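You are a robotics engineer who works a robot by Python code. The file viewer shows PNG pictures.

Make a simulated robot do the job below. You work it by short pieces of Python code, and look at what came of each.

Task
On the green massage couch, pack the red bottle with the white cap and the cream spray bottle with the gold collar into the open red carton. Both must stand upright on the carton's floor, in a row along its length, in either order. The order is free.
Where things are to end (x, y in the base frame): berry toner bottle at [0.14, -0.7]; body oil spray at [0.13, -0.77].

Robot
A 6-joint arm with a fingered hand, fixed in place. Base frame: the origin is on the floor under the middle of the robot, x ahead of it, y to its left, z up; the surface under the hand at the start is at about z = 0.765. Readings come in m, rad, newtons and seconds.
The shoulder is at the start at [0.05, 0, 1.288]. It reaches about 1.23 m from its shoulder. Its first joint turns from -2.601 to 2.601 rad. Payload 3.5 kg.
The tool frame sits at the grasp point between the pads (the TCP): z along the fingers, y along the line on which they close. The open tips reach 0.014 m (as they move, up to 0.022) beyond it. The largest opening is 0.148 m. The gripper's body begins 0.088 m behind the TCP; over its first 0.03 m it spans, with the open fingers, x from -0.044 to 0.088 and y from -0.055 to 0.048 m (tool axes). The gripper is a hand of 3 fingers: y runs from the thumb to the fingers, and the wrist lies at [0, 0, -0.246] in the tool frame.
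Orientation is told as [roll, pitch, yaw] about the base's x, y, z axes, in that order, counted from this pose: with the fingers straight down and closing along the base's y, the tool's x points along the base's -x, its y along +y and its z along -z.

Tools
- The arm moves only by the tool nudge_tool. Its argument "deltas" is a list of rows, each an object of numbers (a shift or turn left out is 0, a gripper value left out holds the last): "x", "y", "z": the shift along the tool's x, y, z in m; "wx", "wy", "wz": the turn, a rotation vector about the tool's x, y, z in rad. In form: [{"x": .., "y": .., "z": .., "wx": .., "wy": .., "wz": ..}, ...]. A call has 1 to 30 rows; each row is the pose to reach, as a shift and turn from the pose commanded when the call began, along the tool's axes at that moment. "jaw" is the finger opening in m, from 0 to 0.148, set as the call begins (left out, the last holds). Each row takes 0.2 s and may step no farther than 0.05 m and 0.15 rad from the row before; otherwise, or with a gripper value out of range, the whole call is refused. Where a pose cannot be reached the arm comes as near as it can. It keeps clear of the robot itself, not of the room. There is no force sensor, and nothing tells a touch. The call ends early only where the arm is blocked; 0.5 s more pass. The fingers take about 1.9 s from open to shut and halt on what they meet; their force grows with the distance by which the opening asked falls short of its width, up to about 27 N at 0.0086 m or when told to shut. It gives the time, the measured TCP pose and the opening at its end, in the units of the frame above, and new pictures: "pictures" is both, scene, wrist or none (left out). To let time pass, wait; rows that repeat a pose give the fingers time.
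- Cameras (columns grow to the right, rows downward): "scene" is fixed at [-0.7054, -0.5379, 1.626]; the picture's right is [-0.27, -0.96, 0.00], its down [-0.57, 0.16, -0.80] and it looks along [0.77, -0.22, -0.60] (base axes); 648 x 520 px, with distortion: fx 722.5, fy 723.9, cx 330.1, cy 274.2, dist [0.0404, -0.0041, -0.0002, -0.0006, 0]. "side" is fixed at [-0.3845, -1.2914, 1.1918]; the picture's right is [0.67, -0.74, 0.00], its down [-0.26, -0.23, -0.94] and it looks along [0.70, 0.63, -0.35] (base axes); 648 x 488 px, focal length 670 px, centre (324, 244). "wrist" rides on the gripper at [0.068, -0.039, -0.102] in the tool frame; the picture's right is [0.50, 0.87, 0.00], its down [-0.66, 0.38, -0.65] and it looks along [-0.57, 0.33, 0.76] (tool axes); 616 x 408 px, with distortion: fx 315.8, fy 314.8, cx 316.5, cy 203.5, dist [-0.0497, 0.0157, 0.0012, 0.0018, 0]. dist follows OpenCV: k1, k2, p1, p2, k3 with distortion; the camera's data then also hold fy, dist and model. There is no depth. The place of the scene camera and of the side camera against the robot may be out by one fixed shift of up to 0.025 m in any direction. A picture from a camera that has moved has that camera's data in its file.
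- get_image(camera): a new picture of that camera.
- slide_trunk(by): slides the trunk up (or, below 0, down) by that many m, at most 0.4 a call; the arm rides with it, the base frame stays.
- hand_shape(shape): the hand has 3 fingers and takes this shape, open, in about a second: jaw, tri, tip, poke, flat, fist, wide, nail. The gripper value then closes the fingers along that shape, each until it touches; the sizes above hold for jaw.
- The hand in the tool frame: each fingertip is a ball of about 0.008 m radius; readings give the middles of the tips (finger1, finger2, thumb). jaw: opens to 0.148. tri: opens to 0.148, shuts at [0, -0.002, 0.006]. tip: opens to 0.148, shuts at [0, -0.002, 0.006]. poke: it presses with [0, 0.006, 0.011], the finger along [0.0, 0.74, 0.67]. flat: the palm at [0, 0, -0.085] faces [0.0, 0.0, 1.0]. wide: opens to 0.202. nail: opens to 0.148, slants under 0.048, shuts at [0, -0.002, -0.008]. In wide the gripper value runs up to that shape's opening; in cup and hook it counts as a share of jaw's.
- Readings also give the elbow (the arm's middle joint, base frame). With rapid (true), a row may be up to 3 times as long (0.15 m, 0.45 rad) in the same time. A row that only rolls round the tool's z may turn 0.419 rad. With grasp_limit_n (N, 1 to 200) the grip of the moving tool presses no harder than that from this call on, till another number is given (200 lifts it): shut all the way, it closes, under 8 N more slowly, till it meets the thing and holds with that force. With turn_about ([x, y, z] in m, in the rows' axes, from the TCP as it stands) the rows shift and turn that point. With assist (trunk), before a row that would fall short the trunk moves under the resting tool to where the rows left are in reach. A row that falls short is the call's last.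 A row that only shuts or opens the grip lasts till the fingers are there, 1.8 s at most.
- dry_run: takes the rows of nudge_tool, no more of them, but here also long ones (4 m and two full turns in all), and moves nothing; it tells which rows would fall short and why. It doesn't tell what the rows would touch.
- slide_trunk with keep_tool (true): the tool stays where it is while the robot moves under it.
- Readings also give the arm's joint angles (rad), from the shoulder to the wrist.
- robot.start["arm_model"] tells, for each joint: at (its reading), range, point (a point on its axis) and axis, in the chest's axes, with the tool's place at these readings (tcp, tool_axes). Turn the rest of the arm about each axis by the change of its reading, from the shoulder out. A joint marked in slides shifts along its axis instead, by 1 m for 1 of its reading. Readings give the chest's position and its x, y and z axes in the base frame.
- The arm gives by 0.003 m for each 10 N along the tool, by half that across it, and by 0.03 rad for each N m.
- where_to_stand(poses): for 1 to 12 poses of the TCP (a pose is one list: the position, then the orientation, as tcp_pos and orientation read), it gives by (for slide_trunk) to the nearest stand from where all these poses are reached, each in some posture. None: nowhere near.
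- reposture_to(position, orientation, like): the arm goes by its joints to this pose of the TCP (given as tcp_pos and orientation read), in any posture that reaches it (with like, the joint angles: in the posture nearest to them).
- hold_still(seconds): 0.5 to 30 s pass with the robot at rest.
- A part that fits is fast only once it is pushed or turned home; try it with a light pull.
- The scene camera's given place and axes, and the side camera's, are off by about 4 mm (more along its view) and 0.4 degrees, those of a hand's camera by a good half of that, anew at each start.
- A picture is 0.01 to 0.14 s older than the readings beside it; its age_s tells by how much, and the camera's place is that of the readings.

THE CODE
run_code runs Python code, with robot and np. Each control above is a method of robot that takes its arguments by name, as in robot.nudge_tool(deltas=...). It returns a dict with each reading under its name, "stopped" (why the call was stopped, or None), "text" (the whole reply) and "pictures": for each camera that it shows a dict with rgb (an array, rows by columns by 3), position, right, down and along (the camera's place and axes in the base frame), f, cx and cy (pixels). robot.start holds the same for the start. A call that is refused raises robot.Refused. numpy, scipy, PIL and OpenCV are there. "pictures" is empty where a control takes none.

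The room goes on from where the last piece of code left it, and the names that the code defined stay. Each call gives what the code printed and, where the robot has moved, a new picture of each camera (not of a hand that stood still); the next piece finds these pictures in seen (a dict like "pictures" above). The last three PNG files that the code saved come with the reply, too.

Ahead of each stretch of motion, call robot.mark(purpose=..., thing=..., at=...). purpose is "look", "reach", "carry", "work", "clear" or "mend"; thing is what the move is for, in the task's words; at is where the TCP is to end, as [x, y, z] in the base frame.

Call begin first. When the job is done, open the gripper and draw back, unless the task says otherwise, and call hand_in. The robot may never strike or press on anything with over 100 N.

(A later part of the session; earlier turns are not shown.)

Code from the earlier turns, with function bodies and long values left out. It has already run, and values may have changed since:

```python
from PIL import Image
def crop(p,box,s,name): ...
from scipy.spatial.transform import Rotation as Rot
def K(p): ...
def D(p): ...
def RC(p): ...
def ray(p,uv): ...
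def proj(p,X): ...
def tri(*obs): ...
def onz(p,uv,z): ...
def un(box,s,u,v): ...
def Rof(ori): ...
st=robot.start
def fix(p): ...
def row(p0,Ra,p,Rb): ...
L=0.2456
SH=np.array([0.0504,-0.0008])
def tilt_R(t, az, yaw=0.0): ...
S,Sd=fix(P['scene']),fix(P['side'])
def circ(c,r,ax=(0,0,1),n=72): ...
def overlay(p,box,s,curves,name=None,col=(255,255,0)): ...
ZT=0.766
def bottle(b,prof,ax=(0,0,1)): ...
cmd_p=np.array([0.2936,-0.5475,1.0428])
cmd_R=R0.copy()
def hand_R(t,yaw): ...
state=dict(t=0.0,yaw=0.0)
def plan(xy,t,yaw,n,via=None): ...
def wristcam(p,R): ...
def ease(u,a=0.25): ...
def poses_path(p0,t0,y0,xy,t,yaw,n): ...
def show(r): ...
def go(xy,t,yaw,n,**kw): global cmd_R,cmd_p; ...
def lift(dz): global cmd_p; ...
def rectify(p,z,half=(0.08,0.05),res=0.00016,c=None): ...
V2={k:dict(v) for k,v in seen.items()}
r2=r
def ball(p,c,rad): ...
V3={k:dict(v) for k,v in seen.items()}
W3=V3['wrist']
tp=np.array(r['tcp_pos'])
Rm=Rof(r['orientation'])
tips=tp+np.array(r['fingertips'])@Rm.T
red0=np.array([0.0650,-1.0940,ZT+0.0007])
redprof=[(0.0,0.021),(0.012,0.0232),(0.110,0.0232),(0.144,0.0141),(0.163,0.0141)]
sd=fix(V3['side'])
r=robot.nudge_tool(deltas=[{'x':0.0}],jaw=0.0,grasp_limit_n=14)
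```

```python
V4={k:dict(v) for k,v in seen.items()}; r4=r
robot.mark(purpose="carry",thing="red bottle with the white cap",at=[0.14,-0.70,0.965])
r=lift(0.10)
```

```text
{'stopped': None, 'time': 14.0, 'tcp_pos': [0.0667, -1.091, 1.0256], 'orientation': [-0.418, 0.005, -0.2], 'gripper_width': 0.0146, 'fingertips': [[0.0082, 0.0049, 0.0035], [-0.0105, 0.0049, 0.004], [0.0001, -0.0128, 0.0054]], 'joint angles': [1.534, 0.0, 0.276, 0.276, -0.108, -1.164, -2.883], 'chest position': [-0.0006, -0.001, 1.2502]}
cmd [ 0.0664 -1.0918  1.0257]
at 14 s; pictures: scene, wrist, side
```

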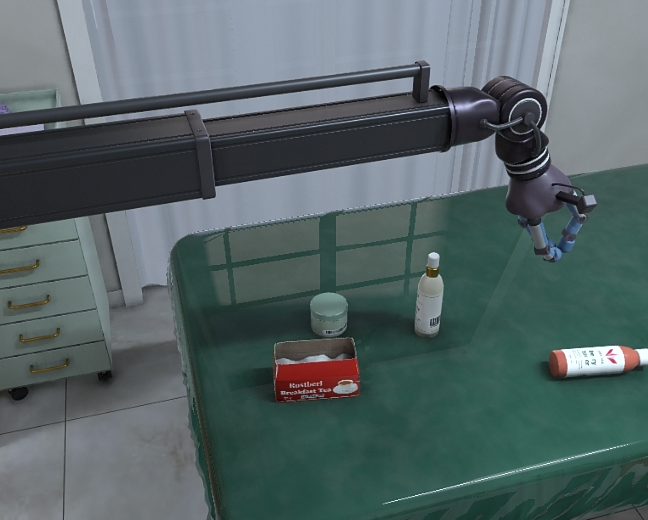

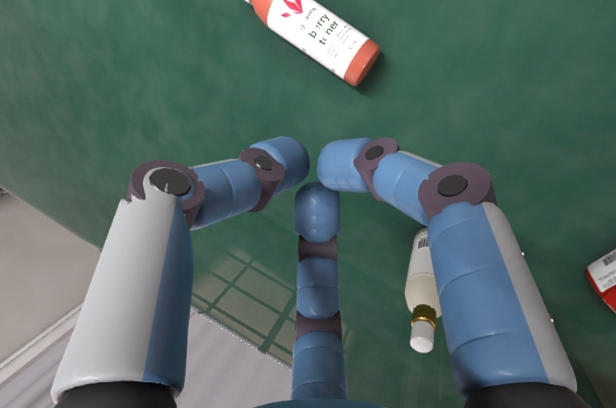

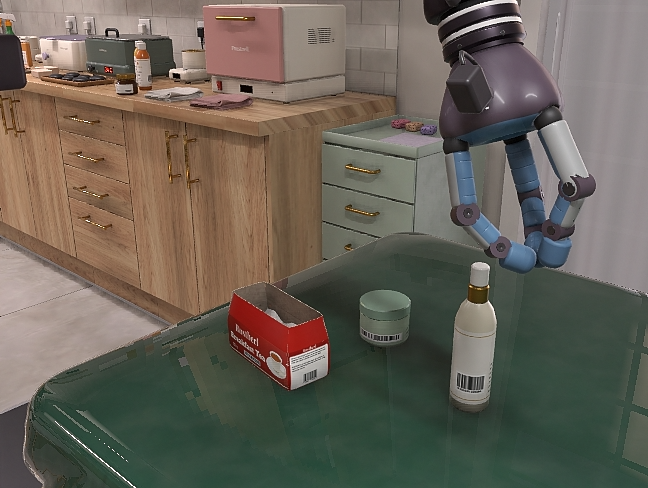

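```python
V5={k:dict(v) for k,v in seen.items()}; r5=r
a=robot.get_image(camera='scene'); b=robot.get_image(camera='wrist'); print(a.get('time'),b.get('time'))
S5=fix(a['pictures']['scene']); W5=b['pictures']['wrist']
print(np.abs(S5['rgb'][330:390,540:648].astype(int)-V5['scene']['rgb'][330:390,540:648]).mean())
crop(S5,(528,320,648,400),8,'a.png'); crop(W5,(230,0,400,100),6,'b.png')
crop(V4['side'],(450,320,590,440),7,'c.png')
```

```text
None None
1.0878600823045268
at 14 s; pictures: a.png, b.png, c.png
```

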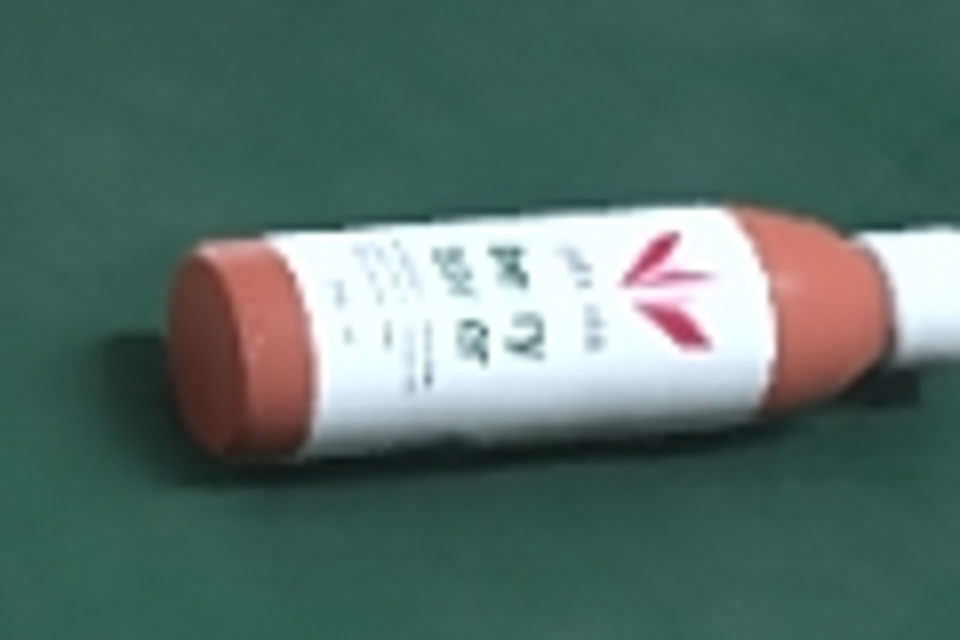

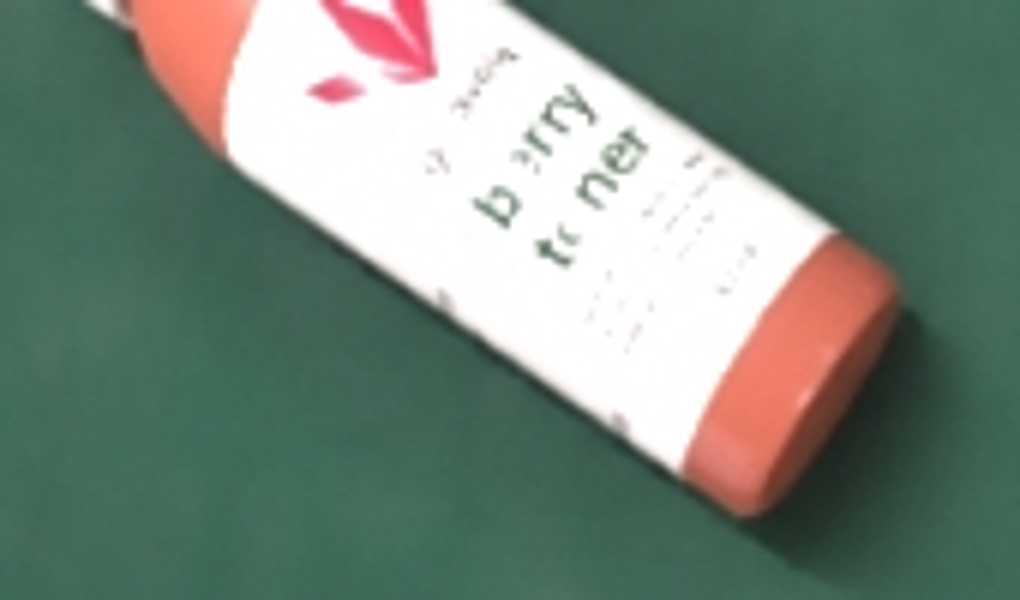

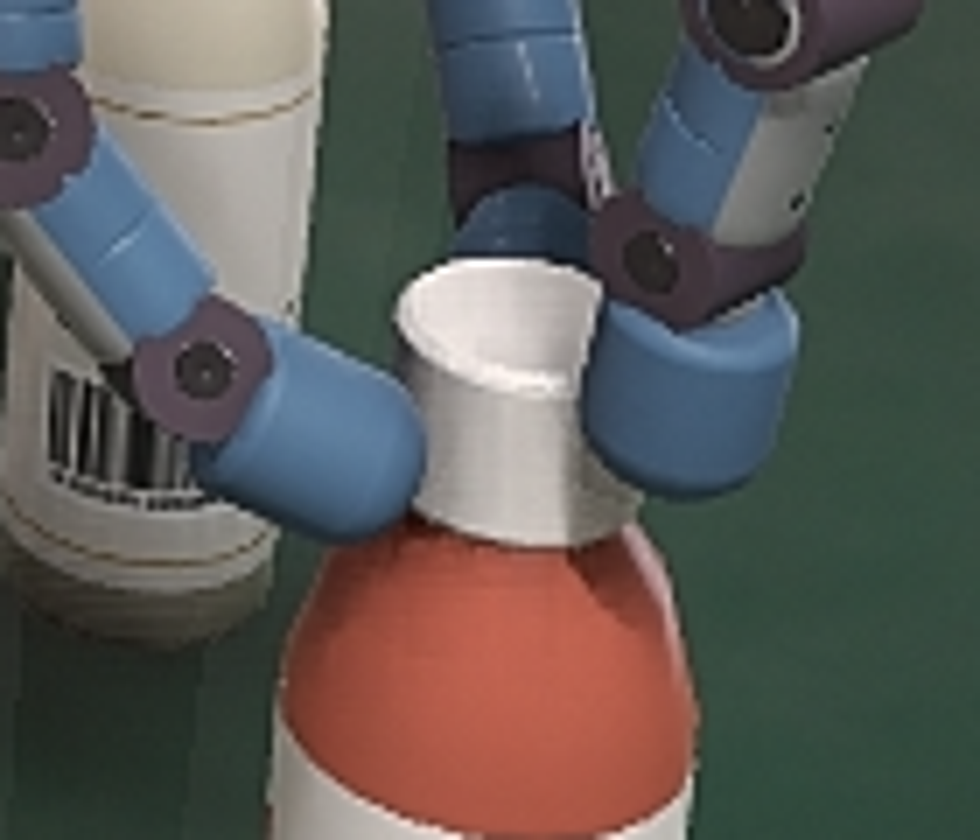

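```python
zc=ZT+0.0235
b_w=un((230,0),6,828,398); b_s=un((528,320),8,207,352)
print('base',onz(W5,b_w,zc),onz(S5,b_s,zc),tri((W5,b_w),(S5,b_s)))
print('label end',onz(S5,un((528,320),8,742,310),zc))
print('edges',onz(W5,un((230,0),6,260,182),zc),onz(W5,un((230,0),6,680,472),zc),onz(W5,un((230,0),6,505,0),zc),onz(W5,un((230,0),6,835,230),zc))
base=np.array([0.045,-1.127,zc]); 
base=0.5*(onz(W5,b_w,zc)+onz(S5,b_s,zc))
e=onz(S5,un((528,320),8,742,310),zc)-onz(S5,b_s,zc); e/=np.linalg.norm(e); print(base,e,np.arctan2(e[0],-e[1]))
overlay(S5,(528,320,648,400),8,bottle(base,redprof,e),'a.png'); _=overlay(W5,(230,0,400,100),6,bottle(base,redprof,e),'b.png')
```

```text
base [ 0.0513 -1.1312  0.7895] [ 0.052  -1.1294  0.7895] (array([ 0.052 , -1.1305,  0.7889]), [np.float64(0.0009415368798059679), np.float64(0.0009415368798064502)])
label end [ 0.033  -1.2439  0.7895]
edges [ 0.0577 -1.2427  0.7895] [ 0.0728 -1.1505  0.7895] [ 0.0157 -1.208   0.7895] [ 0.0273 -1.1412  0.7895]
[ 0.0517 -1.1303  0.7895] [-0.1633 -0.9866  0.    ] -0.16406969614703415
at 14 s; pictures: a.png, b.png
```

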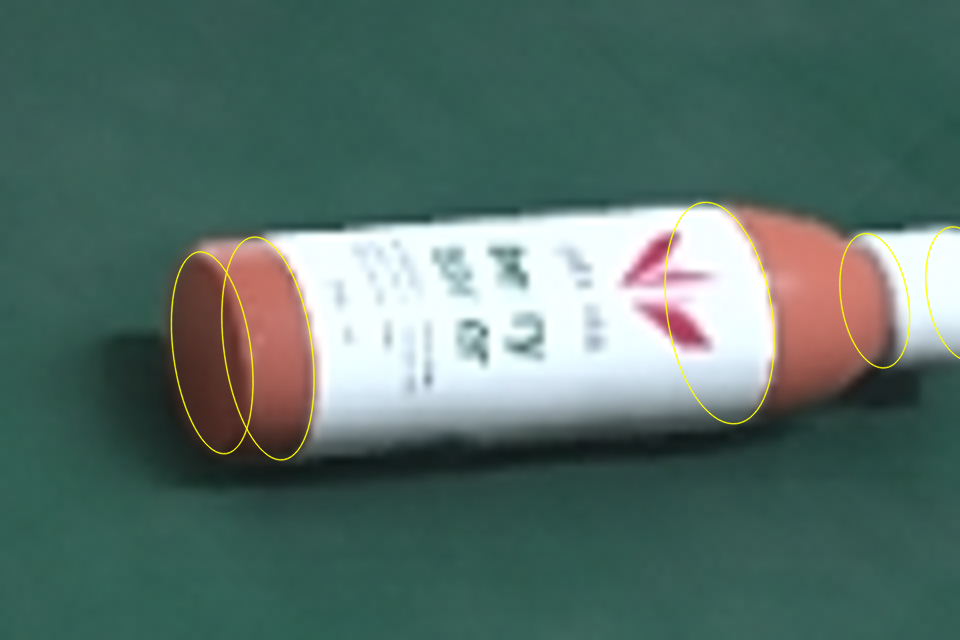

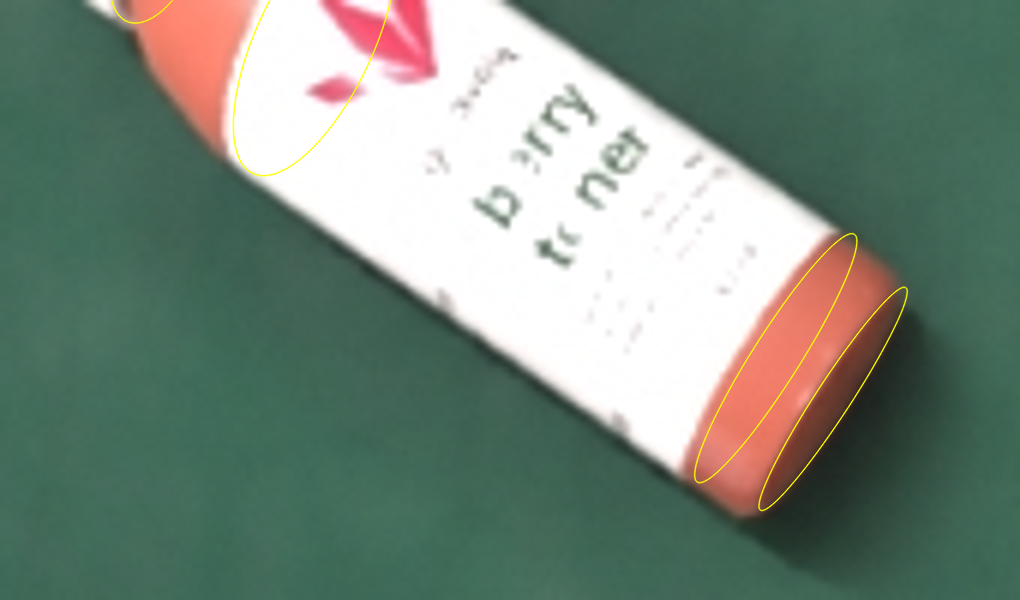

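```python
print('couch edge',[onz(S,q,ZT).round(3)[:2].tolist() for q in [(385,503),(500,475),(640,443),(230,500),(200,400),(180,280),(195,235),(400,203),(640,166)]])
print('side view',[onz(Sd,q,ZT).round(3)[:2].tolist() for q in [(50,385),(35,420),(75,435),(135,462),(200,322),(400,235)]])
# finger joints from the pictures at opening 0.069 (side + wrist)
def totool(X,r): return Rof(r['orientation']).T@(X-np.array(r['tcp_pos']))
sd2=fix(V2['side'])
def plane_hit(p,uv,r,az,off):
    Rm=Rof(r['orientation']); n=Rm@np.array([-np.sin(az),np.cos(az),0]); o,d=ray(p,uv)
    X=o+d*((np.array(r['tcp_pos'])+n*off-o)@n)/(d@n); q=totool(X,r)
    return round(q[0]*np.cos(az)+q[1]*np.sin(az),4),round(q[2],4)
az=np.radians(30)
for nm,uv in [('distal',un((410,255),5,208,347)),('middle',un((410,255),5,117,145)),('base',(449,216))]:
    print(nm,plane_hit(sd2,uv,r2,az,-0.009 if nm!='base' else 0))
sd4=fix(V4['side'])
for nm,uv in [('distal',un((450,320),7,205,368)),('middle',un((450,320),7,20,128))]:
    print('closed',nm,plane_hit(sd4,uv,r4,az,-0.009))
print('open',[plane_hit(Sd,un((185,40),8,*q),st,az,-0.009) for q in [(172,497),(226,308)]])
crop(V3['side'],(280,0,620,300),3,'a.png'); crop(V3['scene'],(0,120,600,320),2,'b.png')
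```

```text
couch edge [[-0.115, -0.773], [-0.115, -0.951], [-0.118, -1.183], [-0.049, -0.563], [0.154, -0.548], [0.49, -0.554], [0.643, -0.604], [0.647, -1.078], [0.648, -1.716]]
side view [[-0.085, -0.579], [-0.129, -0.633], [-0.114, -0.69], [-0.096, -0.775], [0.136, -0.582], [0.621, -0.579]]
distal (np.float64(0.0585), np.float64(-0.0132))
middle (np.float64(0.0645), np.float64(-0.0456))
base (np.float64(0.0383), np.float64(-0.091))
closed distal (np.float64(0.0365), np.float64(-0.0099))
closed middle (np.float64(0.0501), np.float64(-0.0405))
open [(np.float64(0.0766), np.float64(-0.015)), (np.float64(0.0652), np.float64(-0.0472))]
at 14 s; pictures: a.png, b.png
```

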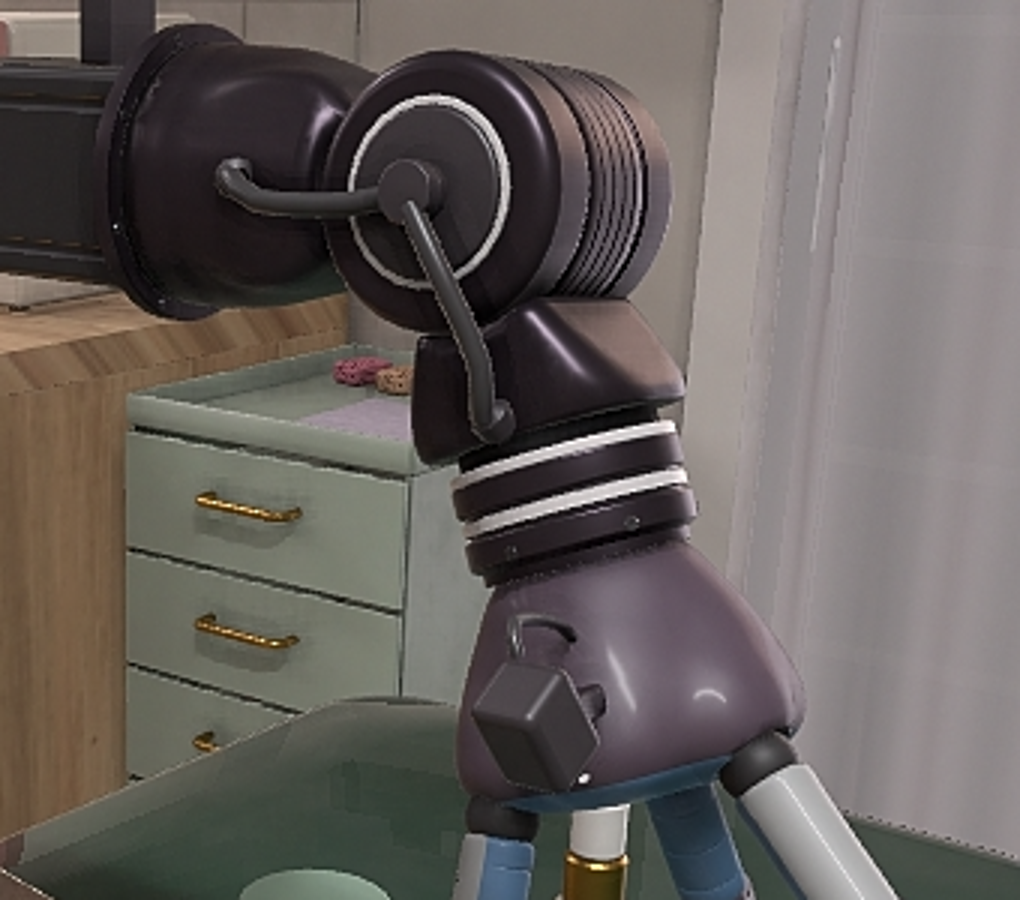

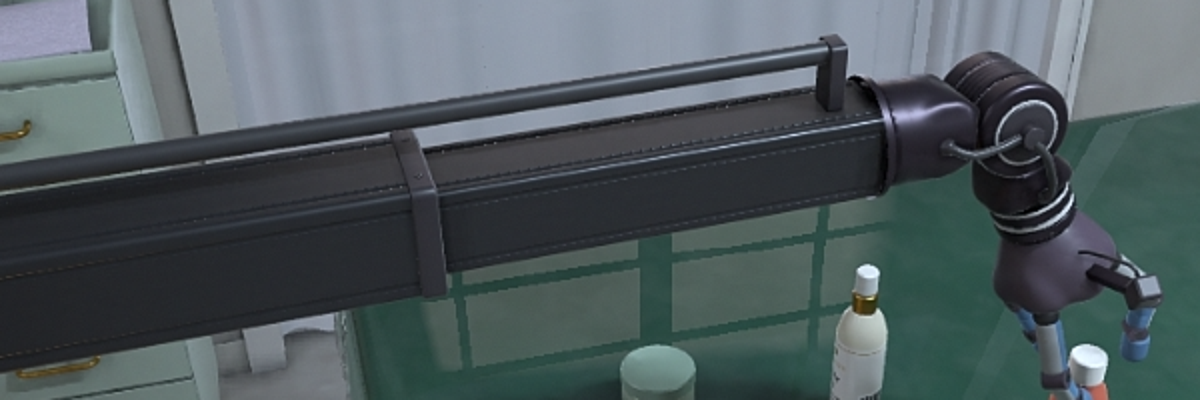

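```python
am=st['arm_model']
def fk(q,chest):
    R=np.eye(3); t=np.zeros(3)
    for i in range(7):
        d=q[i]-am['at'][i]; ax=np.array(am['axis'][i]); pt=np.array(am['point'][i])
        if np.linalg.norm(ax)<0.5: continue
        ax=ax/np.linalg.norm(ax)
        if am['slides'][i]: t=t+R@ax*d
        else:
            Ri=Rot.from_rotvec(ax*d).as_matrix(); t=t+R@(pt-Ri@pt); R=R@Ri
    return R@np.array(am['tcp'])+t+chest, R@np.array(am['tool_axes']).T
from scipy.optimize import least_squares
def ik(p,R,q0):
    def f(x):
        q=[x[0],0,x[1],x[1],x[2],x[3],x[4]]; pp,RR=fk(q,np.array([0,-0.0005,x[5]]))
        return np.r_[pp-p,Rot.from_matrix(RR.T@R).as_rotvec()*0.3]
    return least_squares(f,q0).x
print(fk(r5['joint angles'],np.array(r5['chest position']))[0],r5['tcp_pos'])
# refine the lying axis from the wrist edges
eA=onz(W5,un((230,0),6,260,182),zc)-onz(W5,un((230,0),6,680,472),zc); eB=onz(W5,un((230,0),6,505,0),zc)-onz(W5,un((230,0),6,835,230),zc)
print(np.arctan2(eA[0],-eA[1]),np.arctan2(eB[0],-eB[1]))
yaw1=-0.166; e=np.array([np.sin(yaw1),-np.cos(yaw1),0]); base=np.array([0.0520,-1.1310,zc])
t1=1.0; R1=hand_R(t1,yaw1); C=base+e*0.058; C[2]=ZT+0.0355; p1=C-0.006*R1[:,2]
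print(p1,ik(p1,R1,[1.53,0.27,-0.1,-0.6,-2.8,0.95]))
p2=p1+[-0.02,0.26,0]; print(p2,ik(p2,hand_R(t1,yaw1-0.03),[1.53,0.27,-0.1,-0.6,-2.8,0.95]))
cmd_p=np.array([0.0664,-1.0908,1.0255])
ps=poses_path(cmd_p,state['t'],state['yaw'],p1[:2],t1,yaw1,9)
print(robot.dry_run(deltas=[row(cmd_p,cmd_R,p,R) for p,R in ps])['text'])
print([round(np.linalg.norm((p-R[:,2]*L)[:2]-SH),3) for p,R in ps])
```

```text
[ 0.0651 -1.0903  1.026 ] [0.0667, -1.091, 1.0256]
-0.1620124742660142 -0.17256378234802977
[ 0.0433 -1.1832  0.8047] [ 1.5428  0.2697 -0.2914 -0.5994 -2.793   0.9374]
[ 0.0233 -0.9232  0.8047] [ 1.5521  0.1401 -0.3201 -0.6056 -2.7581  0.9374]
every row is in reach
fingertips at the last pose, as now bent (base frame): [[0.035, -1.183, 1.11], [0.053, -1.186, 1.109], [0.041, -1.193, 1.124]]
[np.float64(0.991), np.float64(0.988), np.float64(0.984), np.float64(0.981), np.float64(0.978), np.float64(0.977), np.float64(0.978), np.float64(0.979), np.float64(0.979)]
at 14 s; pictures: scene, wrist, side
```

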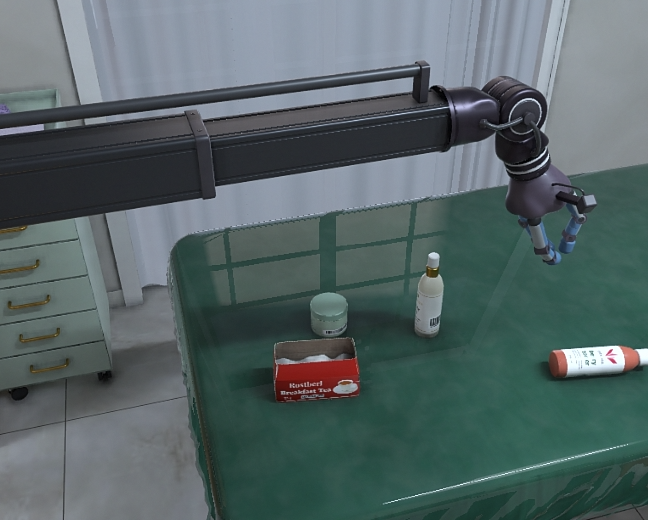

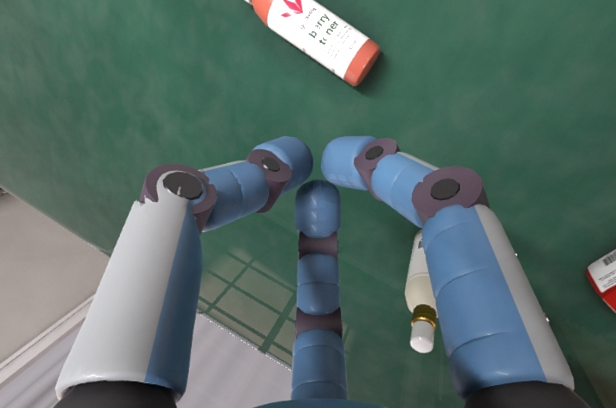

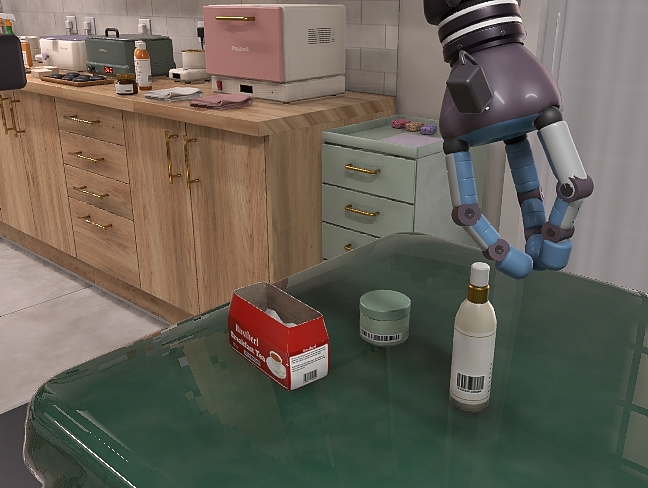

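```python
robot.mark(purpose="mend",thing="red bottle with the white cap",at=[float(v) for v in p1])
r=go(p1[:2],t1,yaw1,9,jaw=0.076)
r=lift(0.852-cmd_p[2])
```

```text
{'stopped': None, 'time': 16.6, 'tcp_pos': [0.0422, -1.1824, 1.1185], 'orientation': [-1.001, -0.003, -0.167], 'gripper_width': 0.0752, 'fingertips': [[0.0401, 0.023, 0.0067], [-0.0397, 0.0221, 0.0059], [-0.0004, -0.0453, 0.006]], 'joint angles': [1.543, 0.0, 0.269, 0.269, -0.293, -0.597, -2.789], 'chest position': [-0.0006, -0.001, 1.2503]}
cmd [ 0.0433 -1.1832  1.1171]
{'stopped': None, 'time': 20.1, 'tcp_pos': [0.0424, -1.1818, 0.8519], 'orientation': [-1.005, -0.001, -0.166], 'gripper_width': 0.0752, 'fingertips': [[0.0401, 0.023, 0.0067], [-0.0397, 0.0221, 0.0059], [-0.0004, -0.0453, 0.006]], 'joint angles': [1.543, 0.0, 0.269, 0.269, -0.295, -0.593, -2.787], 'chest position': [-0.0006, -0.0002, 0.9844]}
cmd [ 0.0433 -1.1832  0.852 ]
at 20 s; pictures: scene, wrist, side
```

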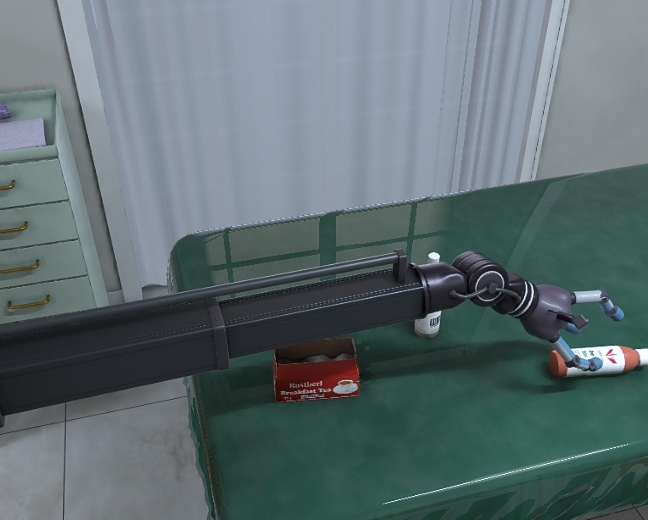

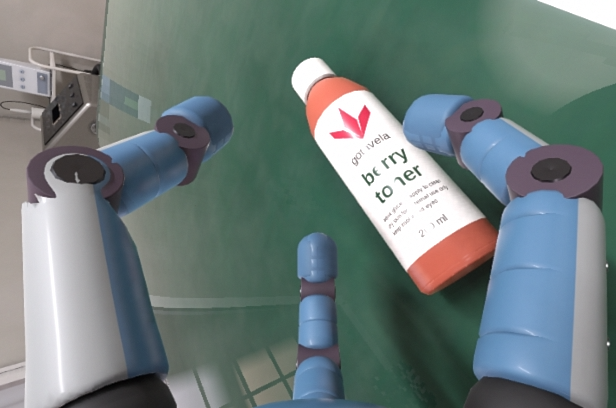

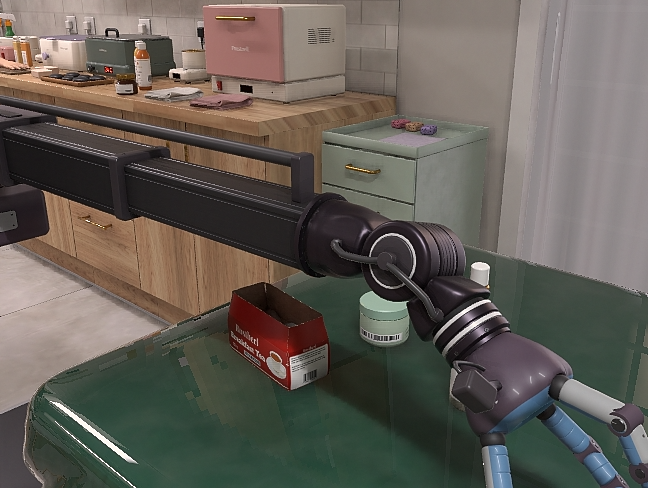

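```python
V6={k:dict(v) for k,v in seen.items()}; r6=r; W6=V6['wrist']
def tipsof(r): return np.array(r['tcp_pos'])+np.array(r['fingertips'])@Rof(r['orientation']).T
tips=tipsof(r); n=np.cross([0,0,1],e); print('lateral',(tips-base)@n,'axial',(tips-base)@e,'z',tips[:,2]-ZT)
overlay(W6,(270,40,520,310),4,bottle(base,redprof,e)+[ball(W6,t,0.008) for t in tips],'a.png')
_=overlay(fix(V6['scene']),(528,280,648,400),7,bottle(base,redprof,e)+[ball(S,t,0.008) for t in tips],'b.png')
```

```text
lateral [-0.0412  0.0386 -0.0007] axial [0.045  0.0448 0.081 ] z [0.0629 0.0641 0.1209]
at 20 s; pictures: a.png, b.png
```

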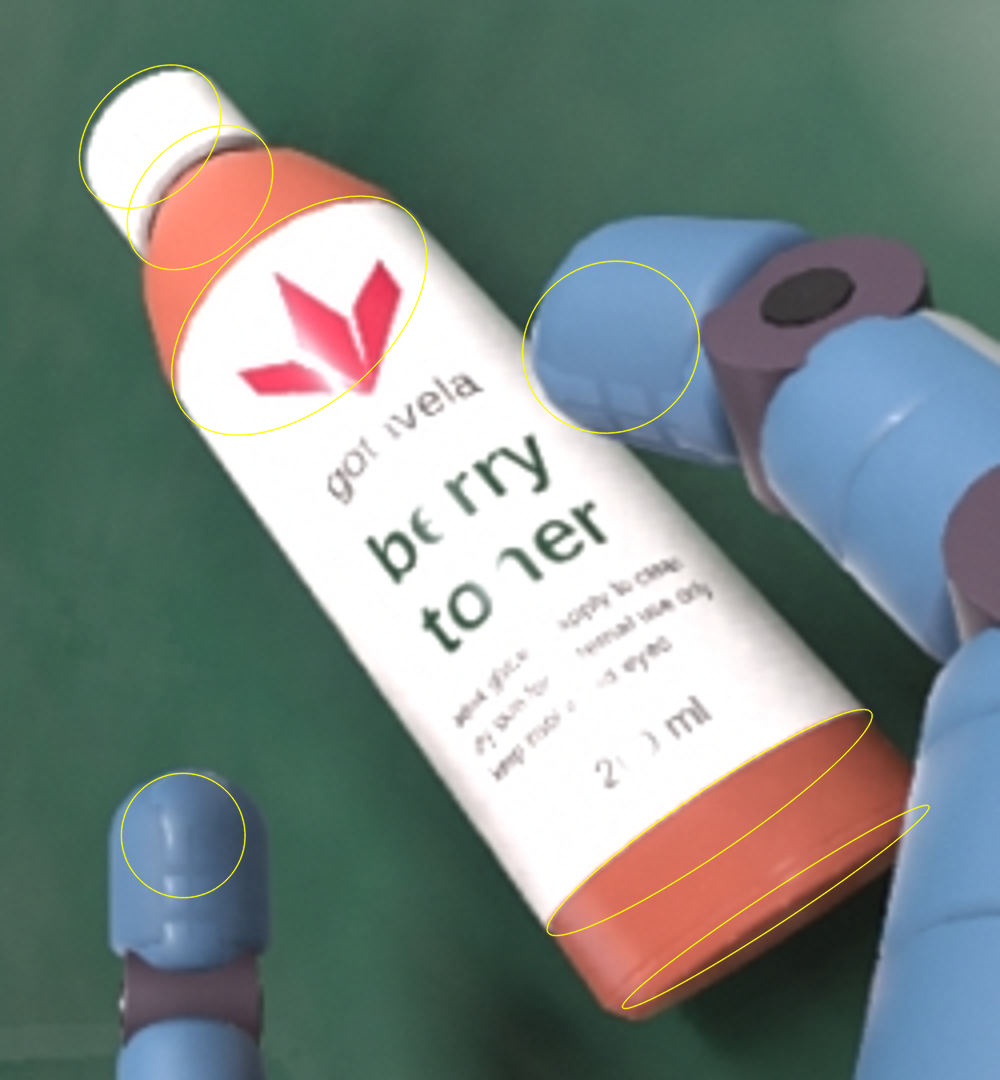

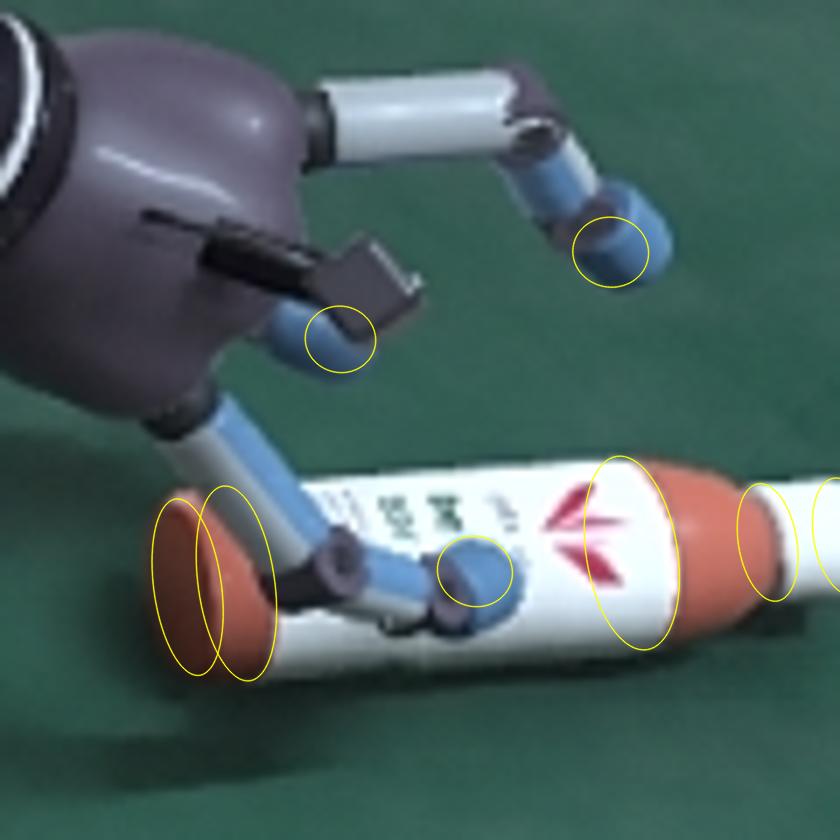

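```python
r=lift(-0.046)
r=robot.nudge_tool(deltas=[{'x':0.0}],jaw=0.043,grasp_limit_n=15); show(r)
tips=tipsof(r); print('lateral',(tips-base)@n,'axial',(tips-base)@e,'z',tips[:,2]-ZT)
```

```text
{'stopped': None, 'time': 21.3, 'tcp_pos': [0.0429, -1.1817, 0.8074], 'orientation': [-1.005, -0.001, -0.166], 'gripper_width': 0.0752, 'fingertips': [[0.0401, 0.023, 0.0067], [-0.0397, 0.0221, 0.0059], [-0.0004, -0.0453, 0.006]], 'joint angles': [1.543, 0.0, 0.269, 0.269, -0.295, -0.593, -2.787], 'chest position': [0.0002, 0.0, 0.9371]}
cmd [ 0.0433 -1.1832  0.806 ]
{'stopped': None, 'time': 23.1, 'tcp_pos': [0.0429, -1.1819, 0.8073], 'orientation': [-1.005, -0.001, -0.166], 'gripper_width': 0.0451, 'fingertips': [[0.0282, 0.0137, 0.0056], [-0.0293, 0.0139, 0.0059], [-0.0001, -0.0291, 0.0056]], 'joint angles': [1.543, 0.0, 0.269, 0.269, -0.293, -0.595, -2.789], 'chest position': [0.0002, -0.0001, 0.9373]}
lateral [-0.0287  0.0288 -0.0005] axial [0.0491 0.0492 0.072 ] z [0.0267 0.0264 0.0629]
at 23 s; pictures: scene, wrist, side
```

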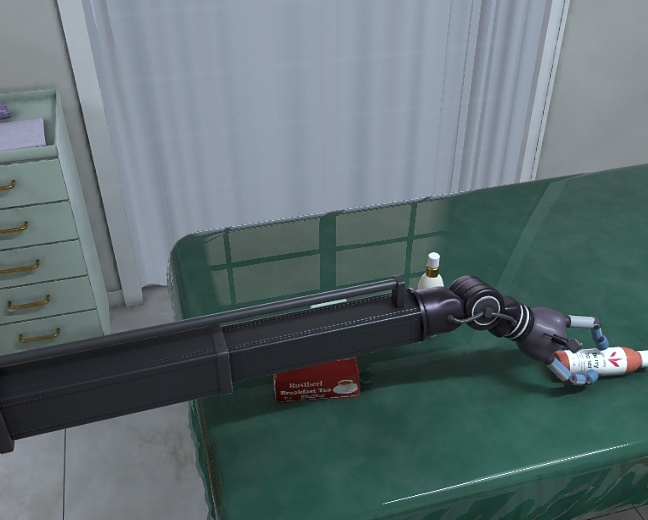

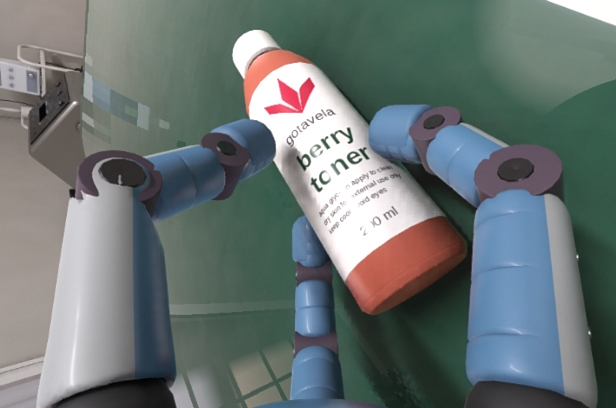

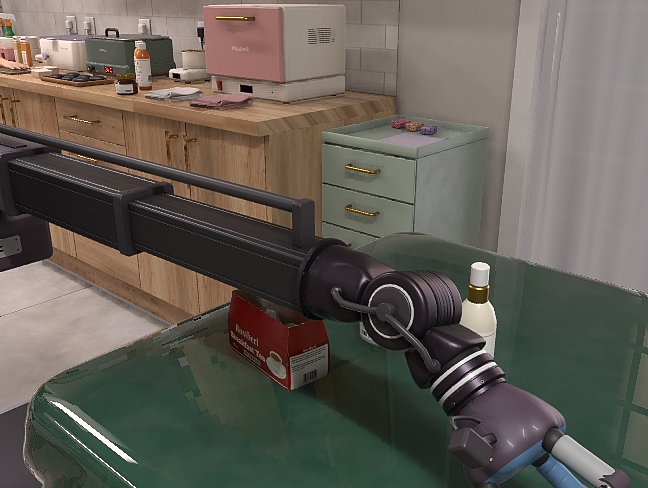

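```python
V7={k:dict(v) for k,v in seen.items()}; r7=r
robot.mark(purpose="mend",thing="red bottle with the white cap",at=[0.018,-0.925,0.807])
r=go((0.018,-0.925),t1,yaw1-0.02,20)
V8={k:dict(v) for k,v in seen.items()}
```

```text
{'stopped': None, 'time': 27.8, 'tcp_pos': [0.0176, -0.9251, 0.8064], 'orientation': [-1.007, -0.003, -0.184], 'gripper_width': 0.0434, 'fingertips': [[0.0277, 0.0143, 0.0065], [-0.0283, 0.0147, 0.0061], [-0.0001, -0.0298, 0.0061]], 'joint angles': [1.564, 0.0, 0.14, 0.14, -0.288, -0.592, -2.794], 'chest position': [0.0002, 0.0001, 0.9372]}
cmd [ 0.018 -0.925  0.806]
at 28 s; pictures: scene, wrist, side
```

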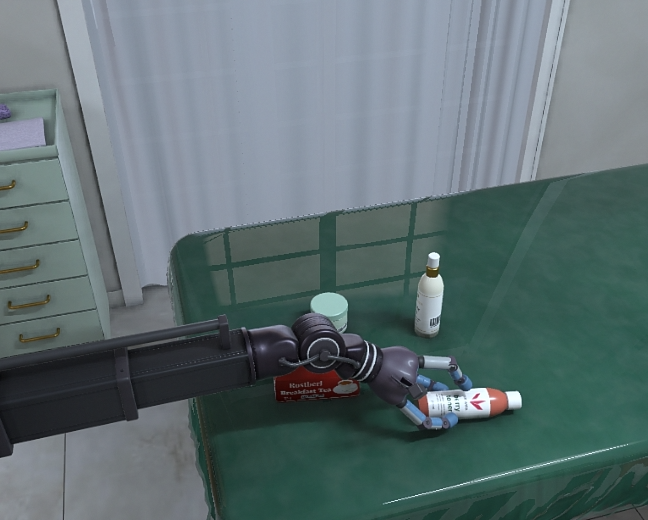

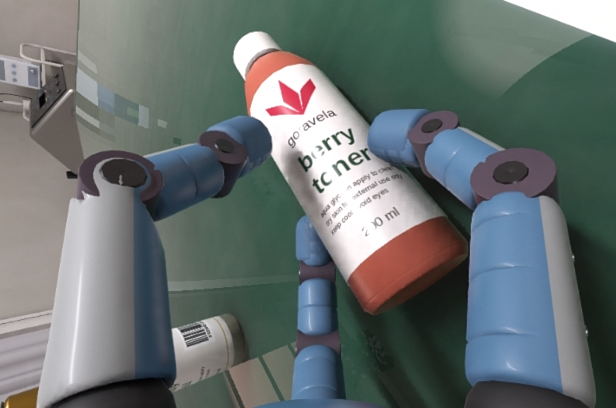

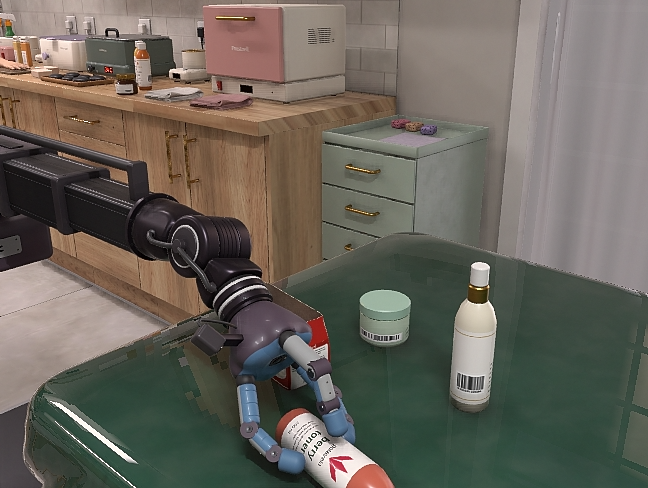

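```python
robot.mark(purpose="mend",thing="red bottle with the white cap",at=[0.018,-0.925,0.97])
r=robot.nudge_tool(deltas=[{'x':0.0}],jaw=0.074); show(r)
r=lift(0.165)
V9={k:dict(v) for k,v in seen.items()}
```

```text
{'stopped': None, 'time': 29.6, 'tcp_pos': [0.0175, -0.9248, 0.8059], 'orientation': [-1.004, -0.002, -0.183], 'gripper_width': 0.0731, 'fingertips': [[0.0386, 0.0217, 0.0066], [-0.0393, 0.0224, 0.0063], [0.0, -0.0453, 0.0055]], 'joint angles': [1.564, 0.0, 0.14, 0.14, -0.288, -0.593, -2.796], 'chest position': [0.0002, 0.0, 0.9372]}
{'stopped': None, 'time': 32.0, 'tcp_pos': [0.0167, -0.9244, 0.9716], 'orientation': [-1.004, -0.002, -0.185], 'gripper_width': 0.0731, 'fingertips': [[0.0393, 0.0229, 0.006], [-0.0383, 0.0223, 0.0057], [0.0, -0.0453, 0.0055]], 'joint angles': [1.564, 0.0, 0.14, 0.14, -0.288, -0.595, -2.796], 'chest position': [0.0004, -0.0001, 1.1023]}
cmd [ 0.018 -0.925  0.971]
at 32 s; pictures: scene, wrist, side
```

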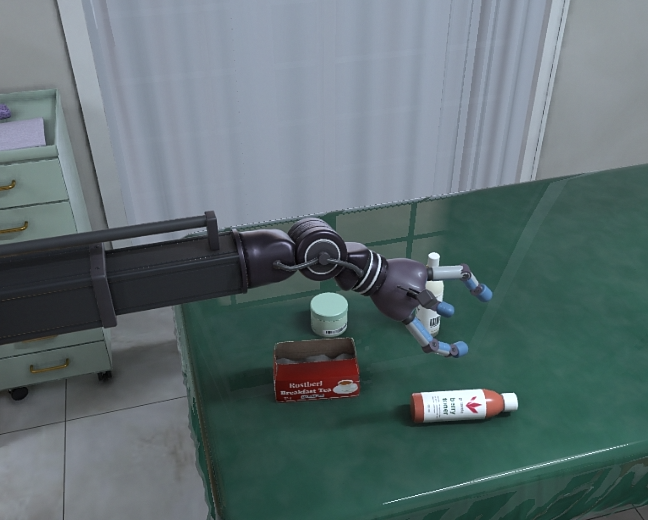

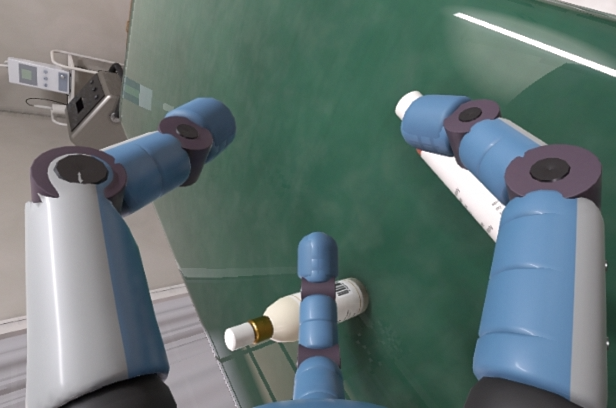

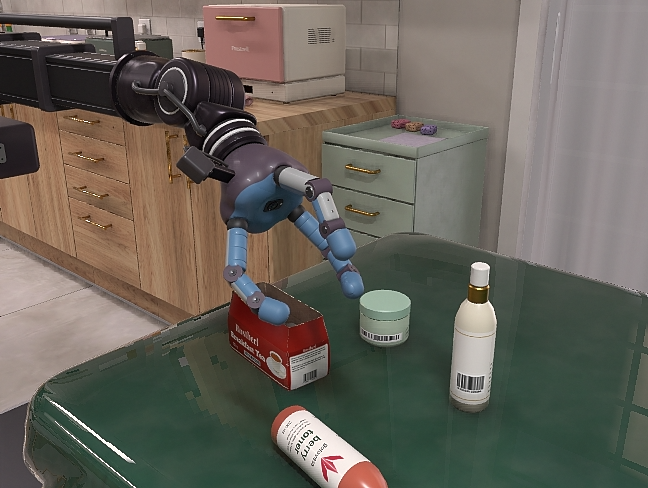

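```python
S9,Sd9=fix(V9['scene']),fix(V9['side'])
crop(S9,(400,375,530,435),8,'a.png')
def c2(p,box,s): return np.array(Image.fromarray(p['rgb']).crop(box).resize(((box[2]-box[0])*s,(box[3]-box[1])*s),Image.BICUBIC))
g=lambda x:(255*(x/255.)**0.6).astype(np.uint8)
Image.fromarray(g(np.hstack([c2(V2['side'],(0,0,120,150),4),c2(V7['side'],(0,130,120,280),4)]))).save('b.png')
b9=onz(S9,(414.5,408),zc); t9=onz(S9,(515,401),zc); print(b9,t9,np.linalg.norm(t9-b9))
e9=(t9-b9)/np.linalg.norm(t9-b9); print(np.arctan2(e9[0],-e9[1]))
A=overlay(S9,(400,375,530,435),8,bottle(b9,redprof,e9)); B=overlay(Sd9,(265,398,395,488),8,bottle(b9,redprof,e9))
Image.fromarray(np.vstack([A,B])).save('c.png')
```

```text
[ 0.0216 -0.8689  0.7895] [-0.0077 -1.0274  0.7895] 0.1611717014102359
-0.1827733024373533
at 32 s; pictures: a.png, b.png, c.png
```

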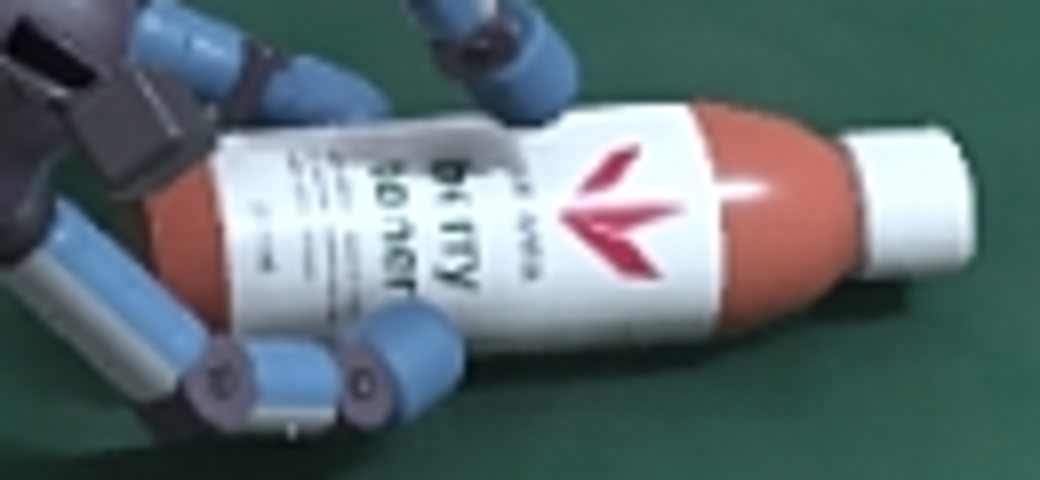

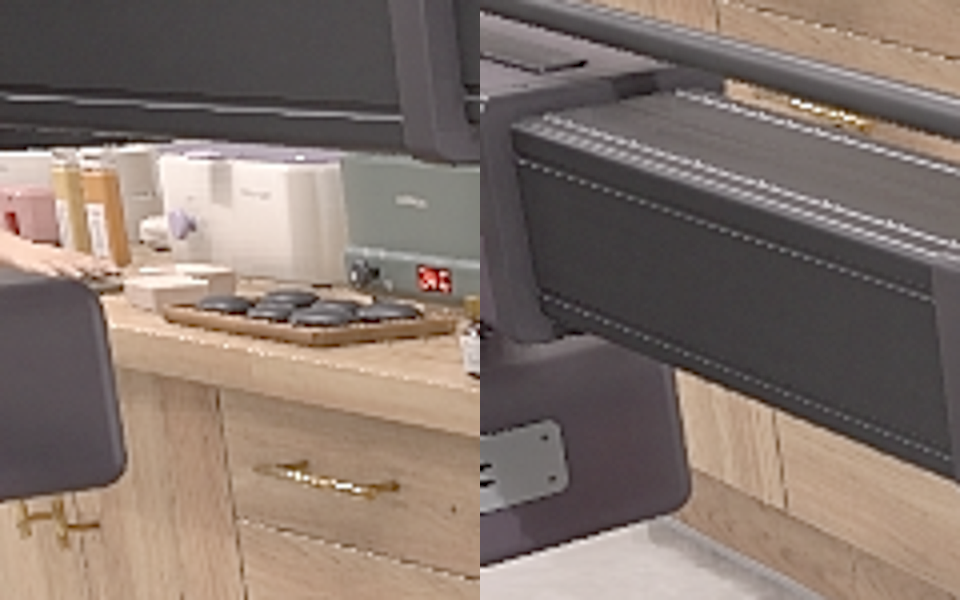

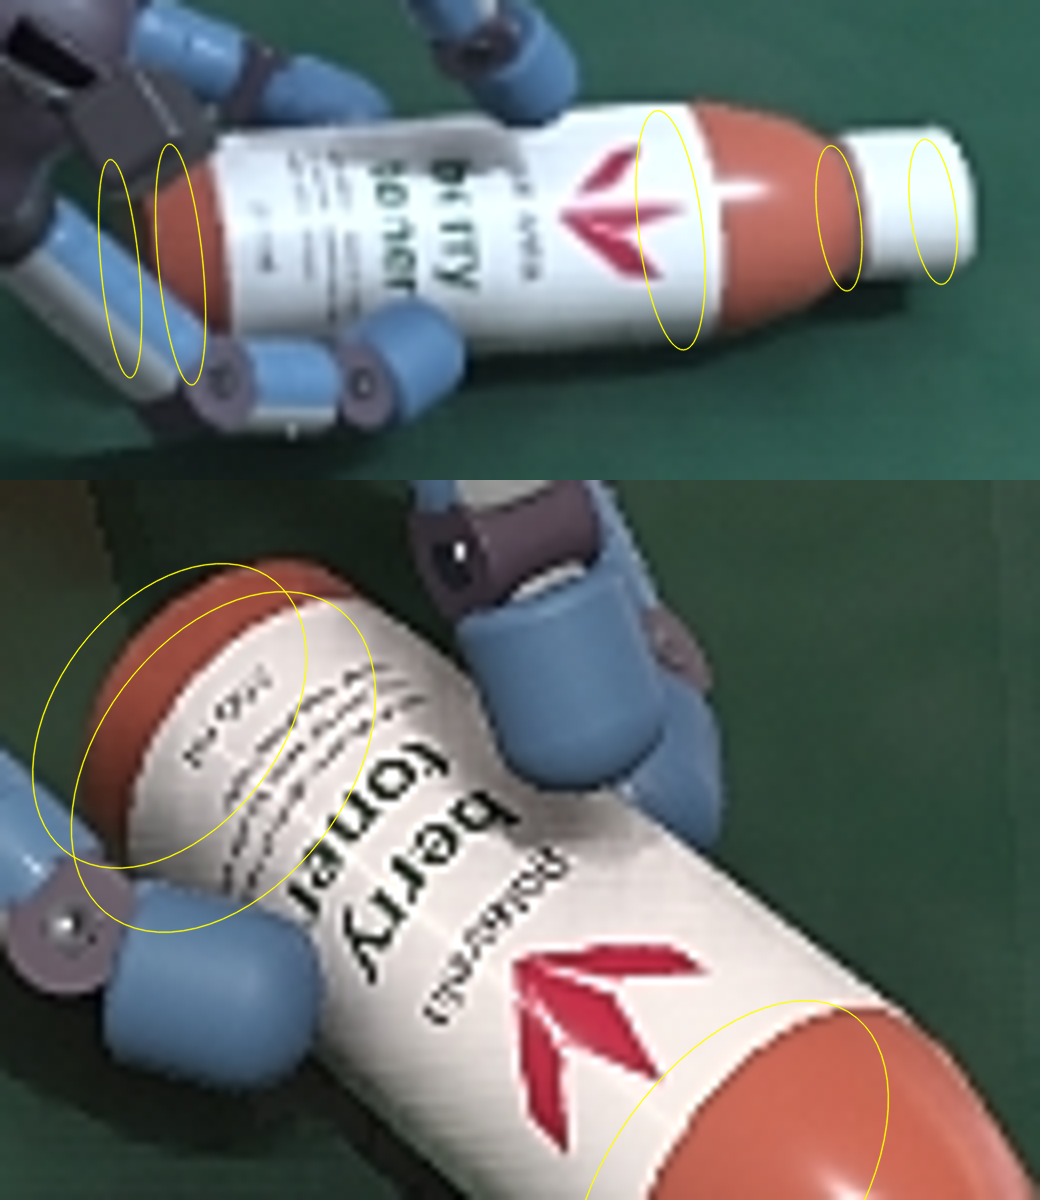

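```python
V9={k:dict(v) for k,v in seen.items()}; S9,Sd9=fix(V9['scene']),fix(V9['side'])
q=fix(V7['side']); q['position']=q['position']+[0,0,1.1921-0.9373]
print('block corner',tri((fix(V2['side']),(126/4,480/4)),(q,((690-480)/4,130+502/4))))
A=overlay(S9,(400,375,530,435),8,bottle(b9,redprof,e9)); B=overlay(Sd9,(265,398,395,488),8,bottle(b9,redprof,e9))
Image.fromarray(np.vstack([A,B])).save('c.png')
```

```text
block corner (array([ 0.1541, -0.1143,  0.993 ]), [np.float64(0.00022313559790376622), np.float64(0.00022313559790388651)])
at 32 s; pictures: c.png
```

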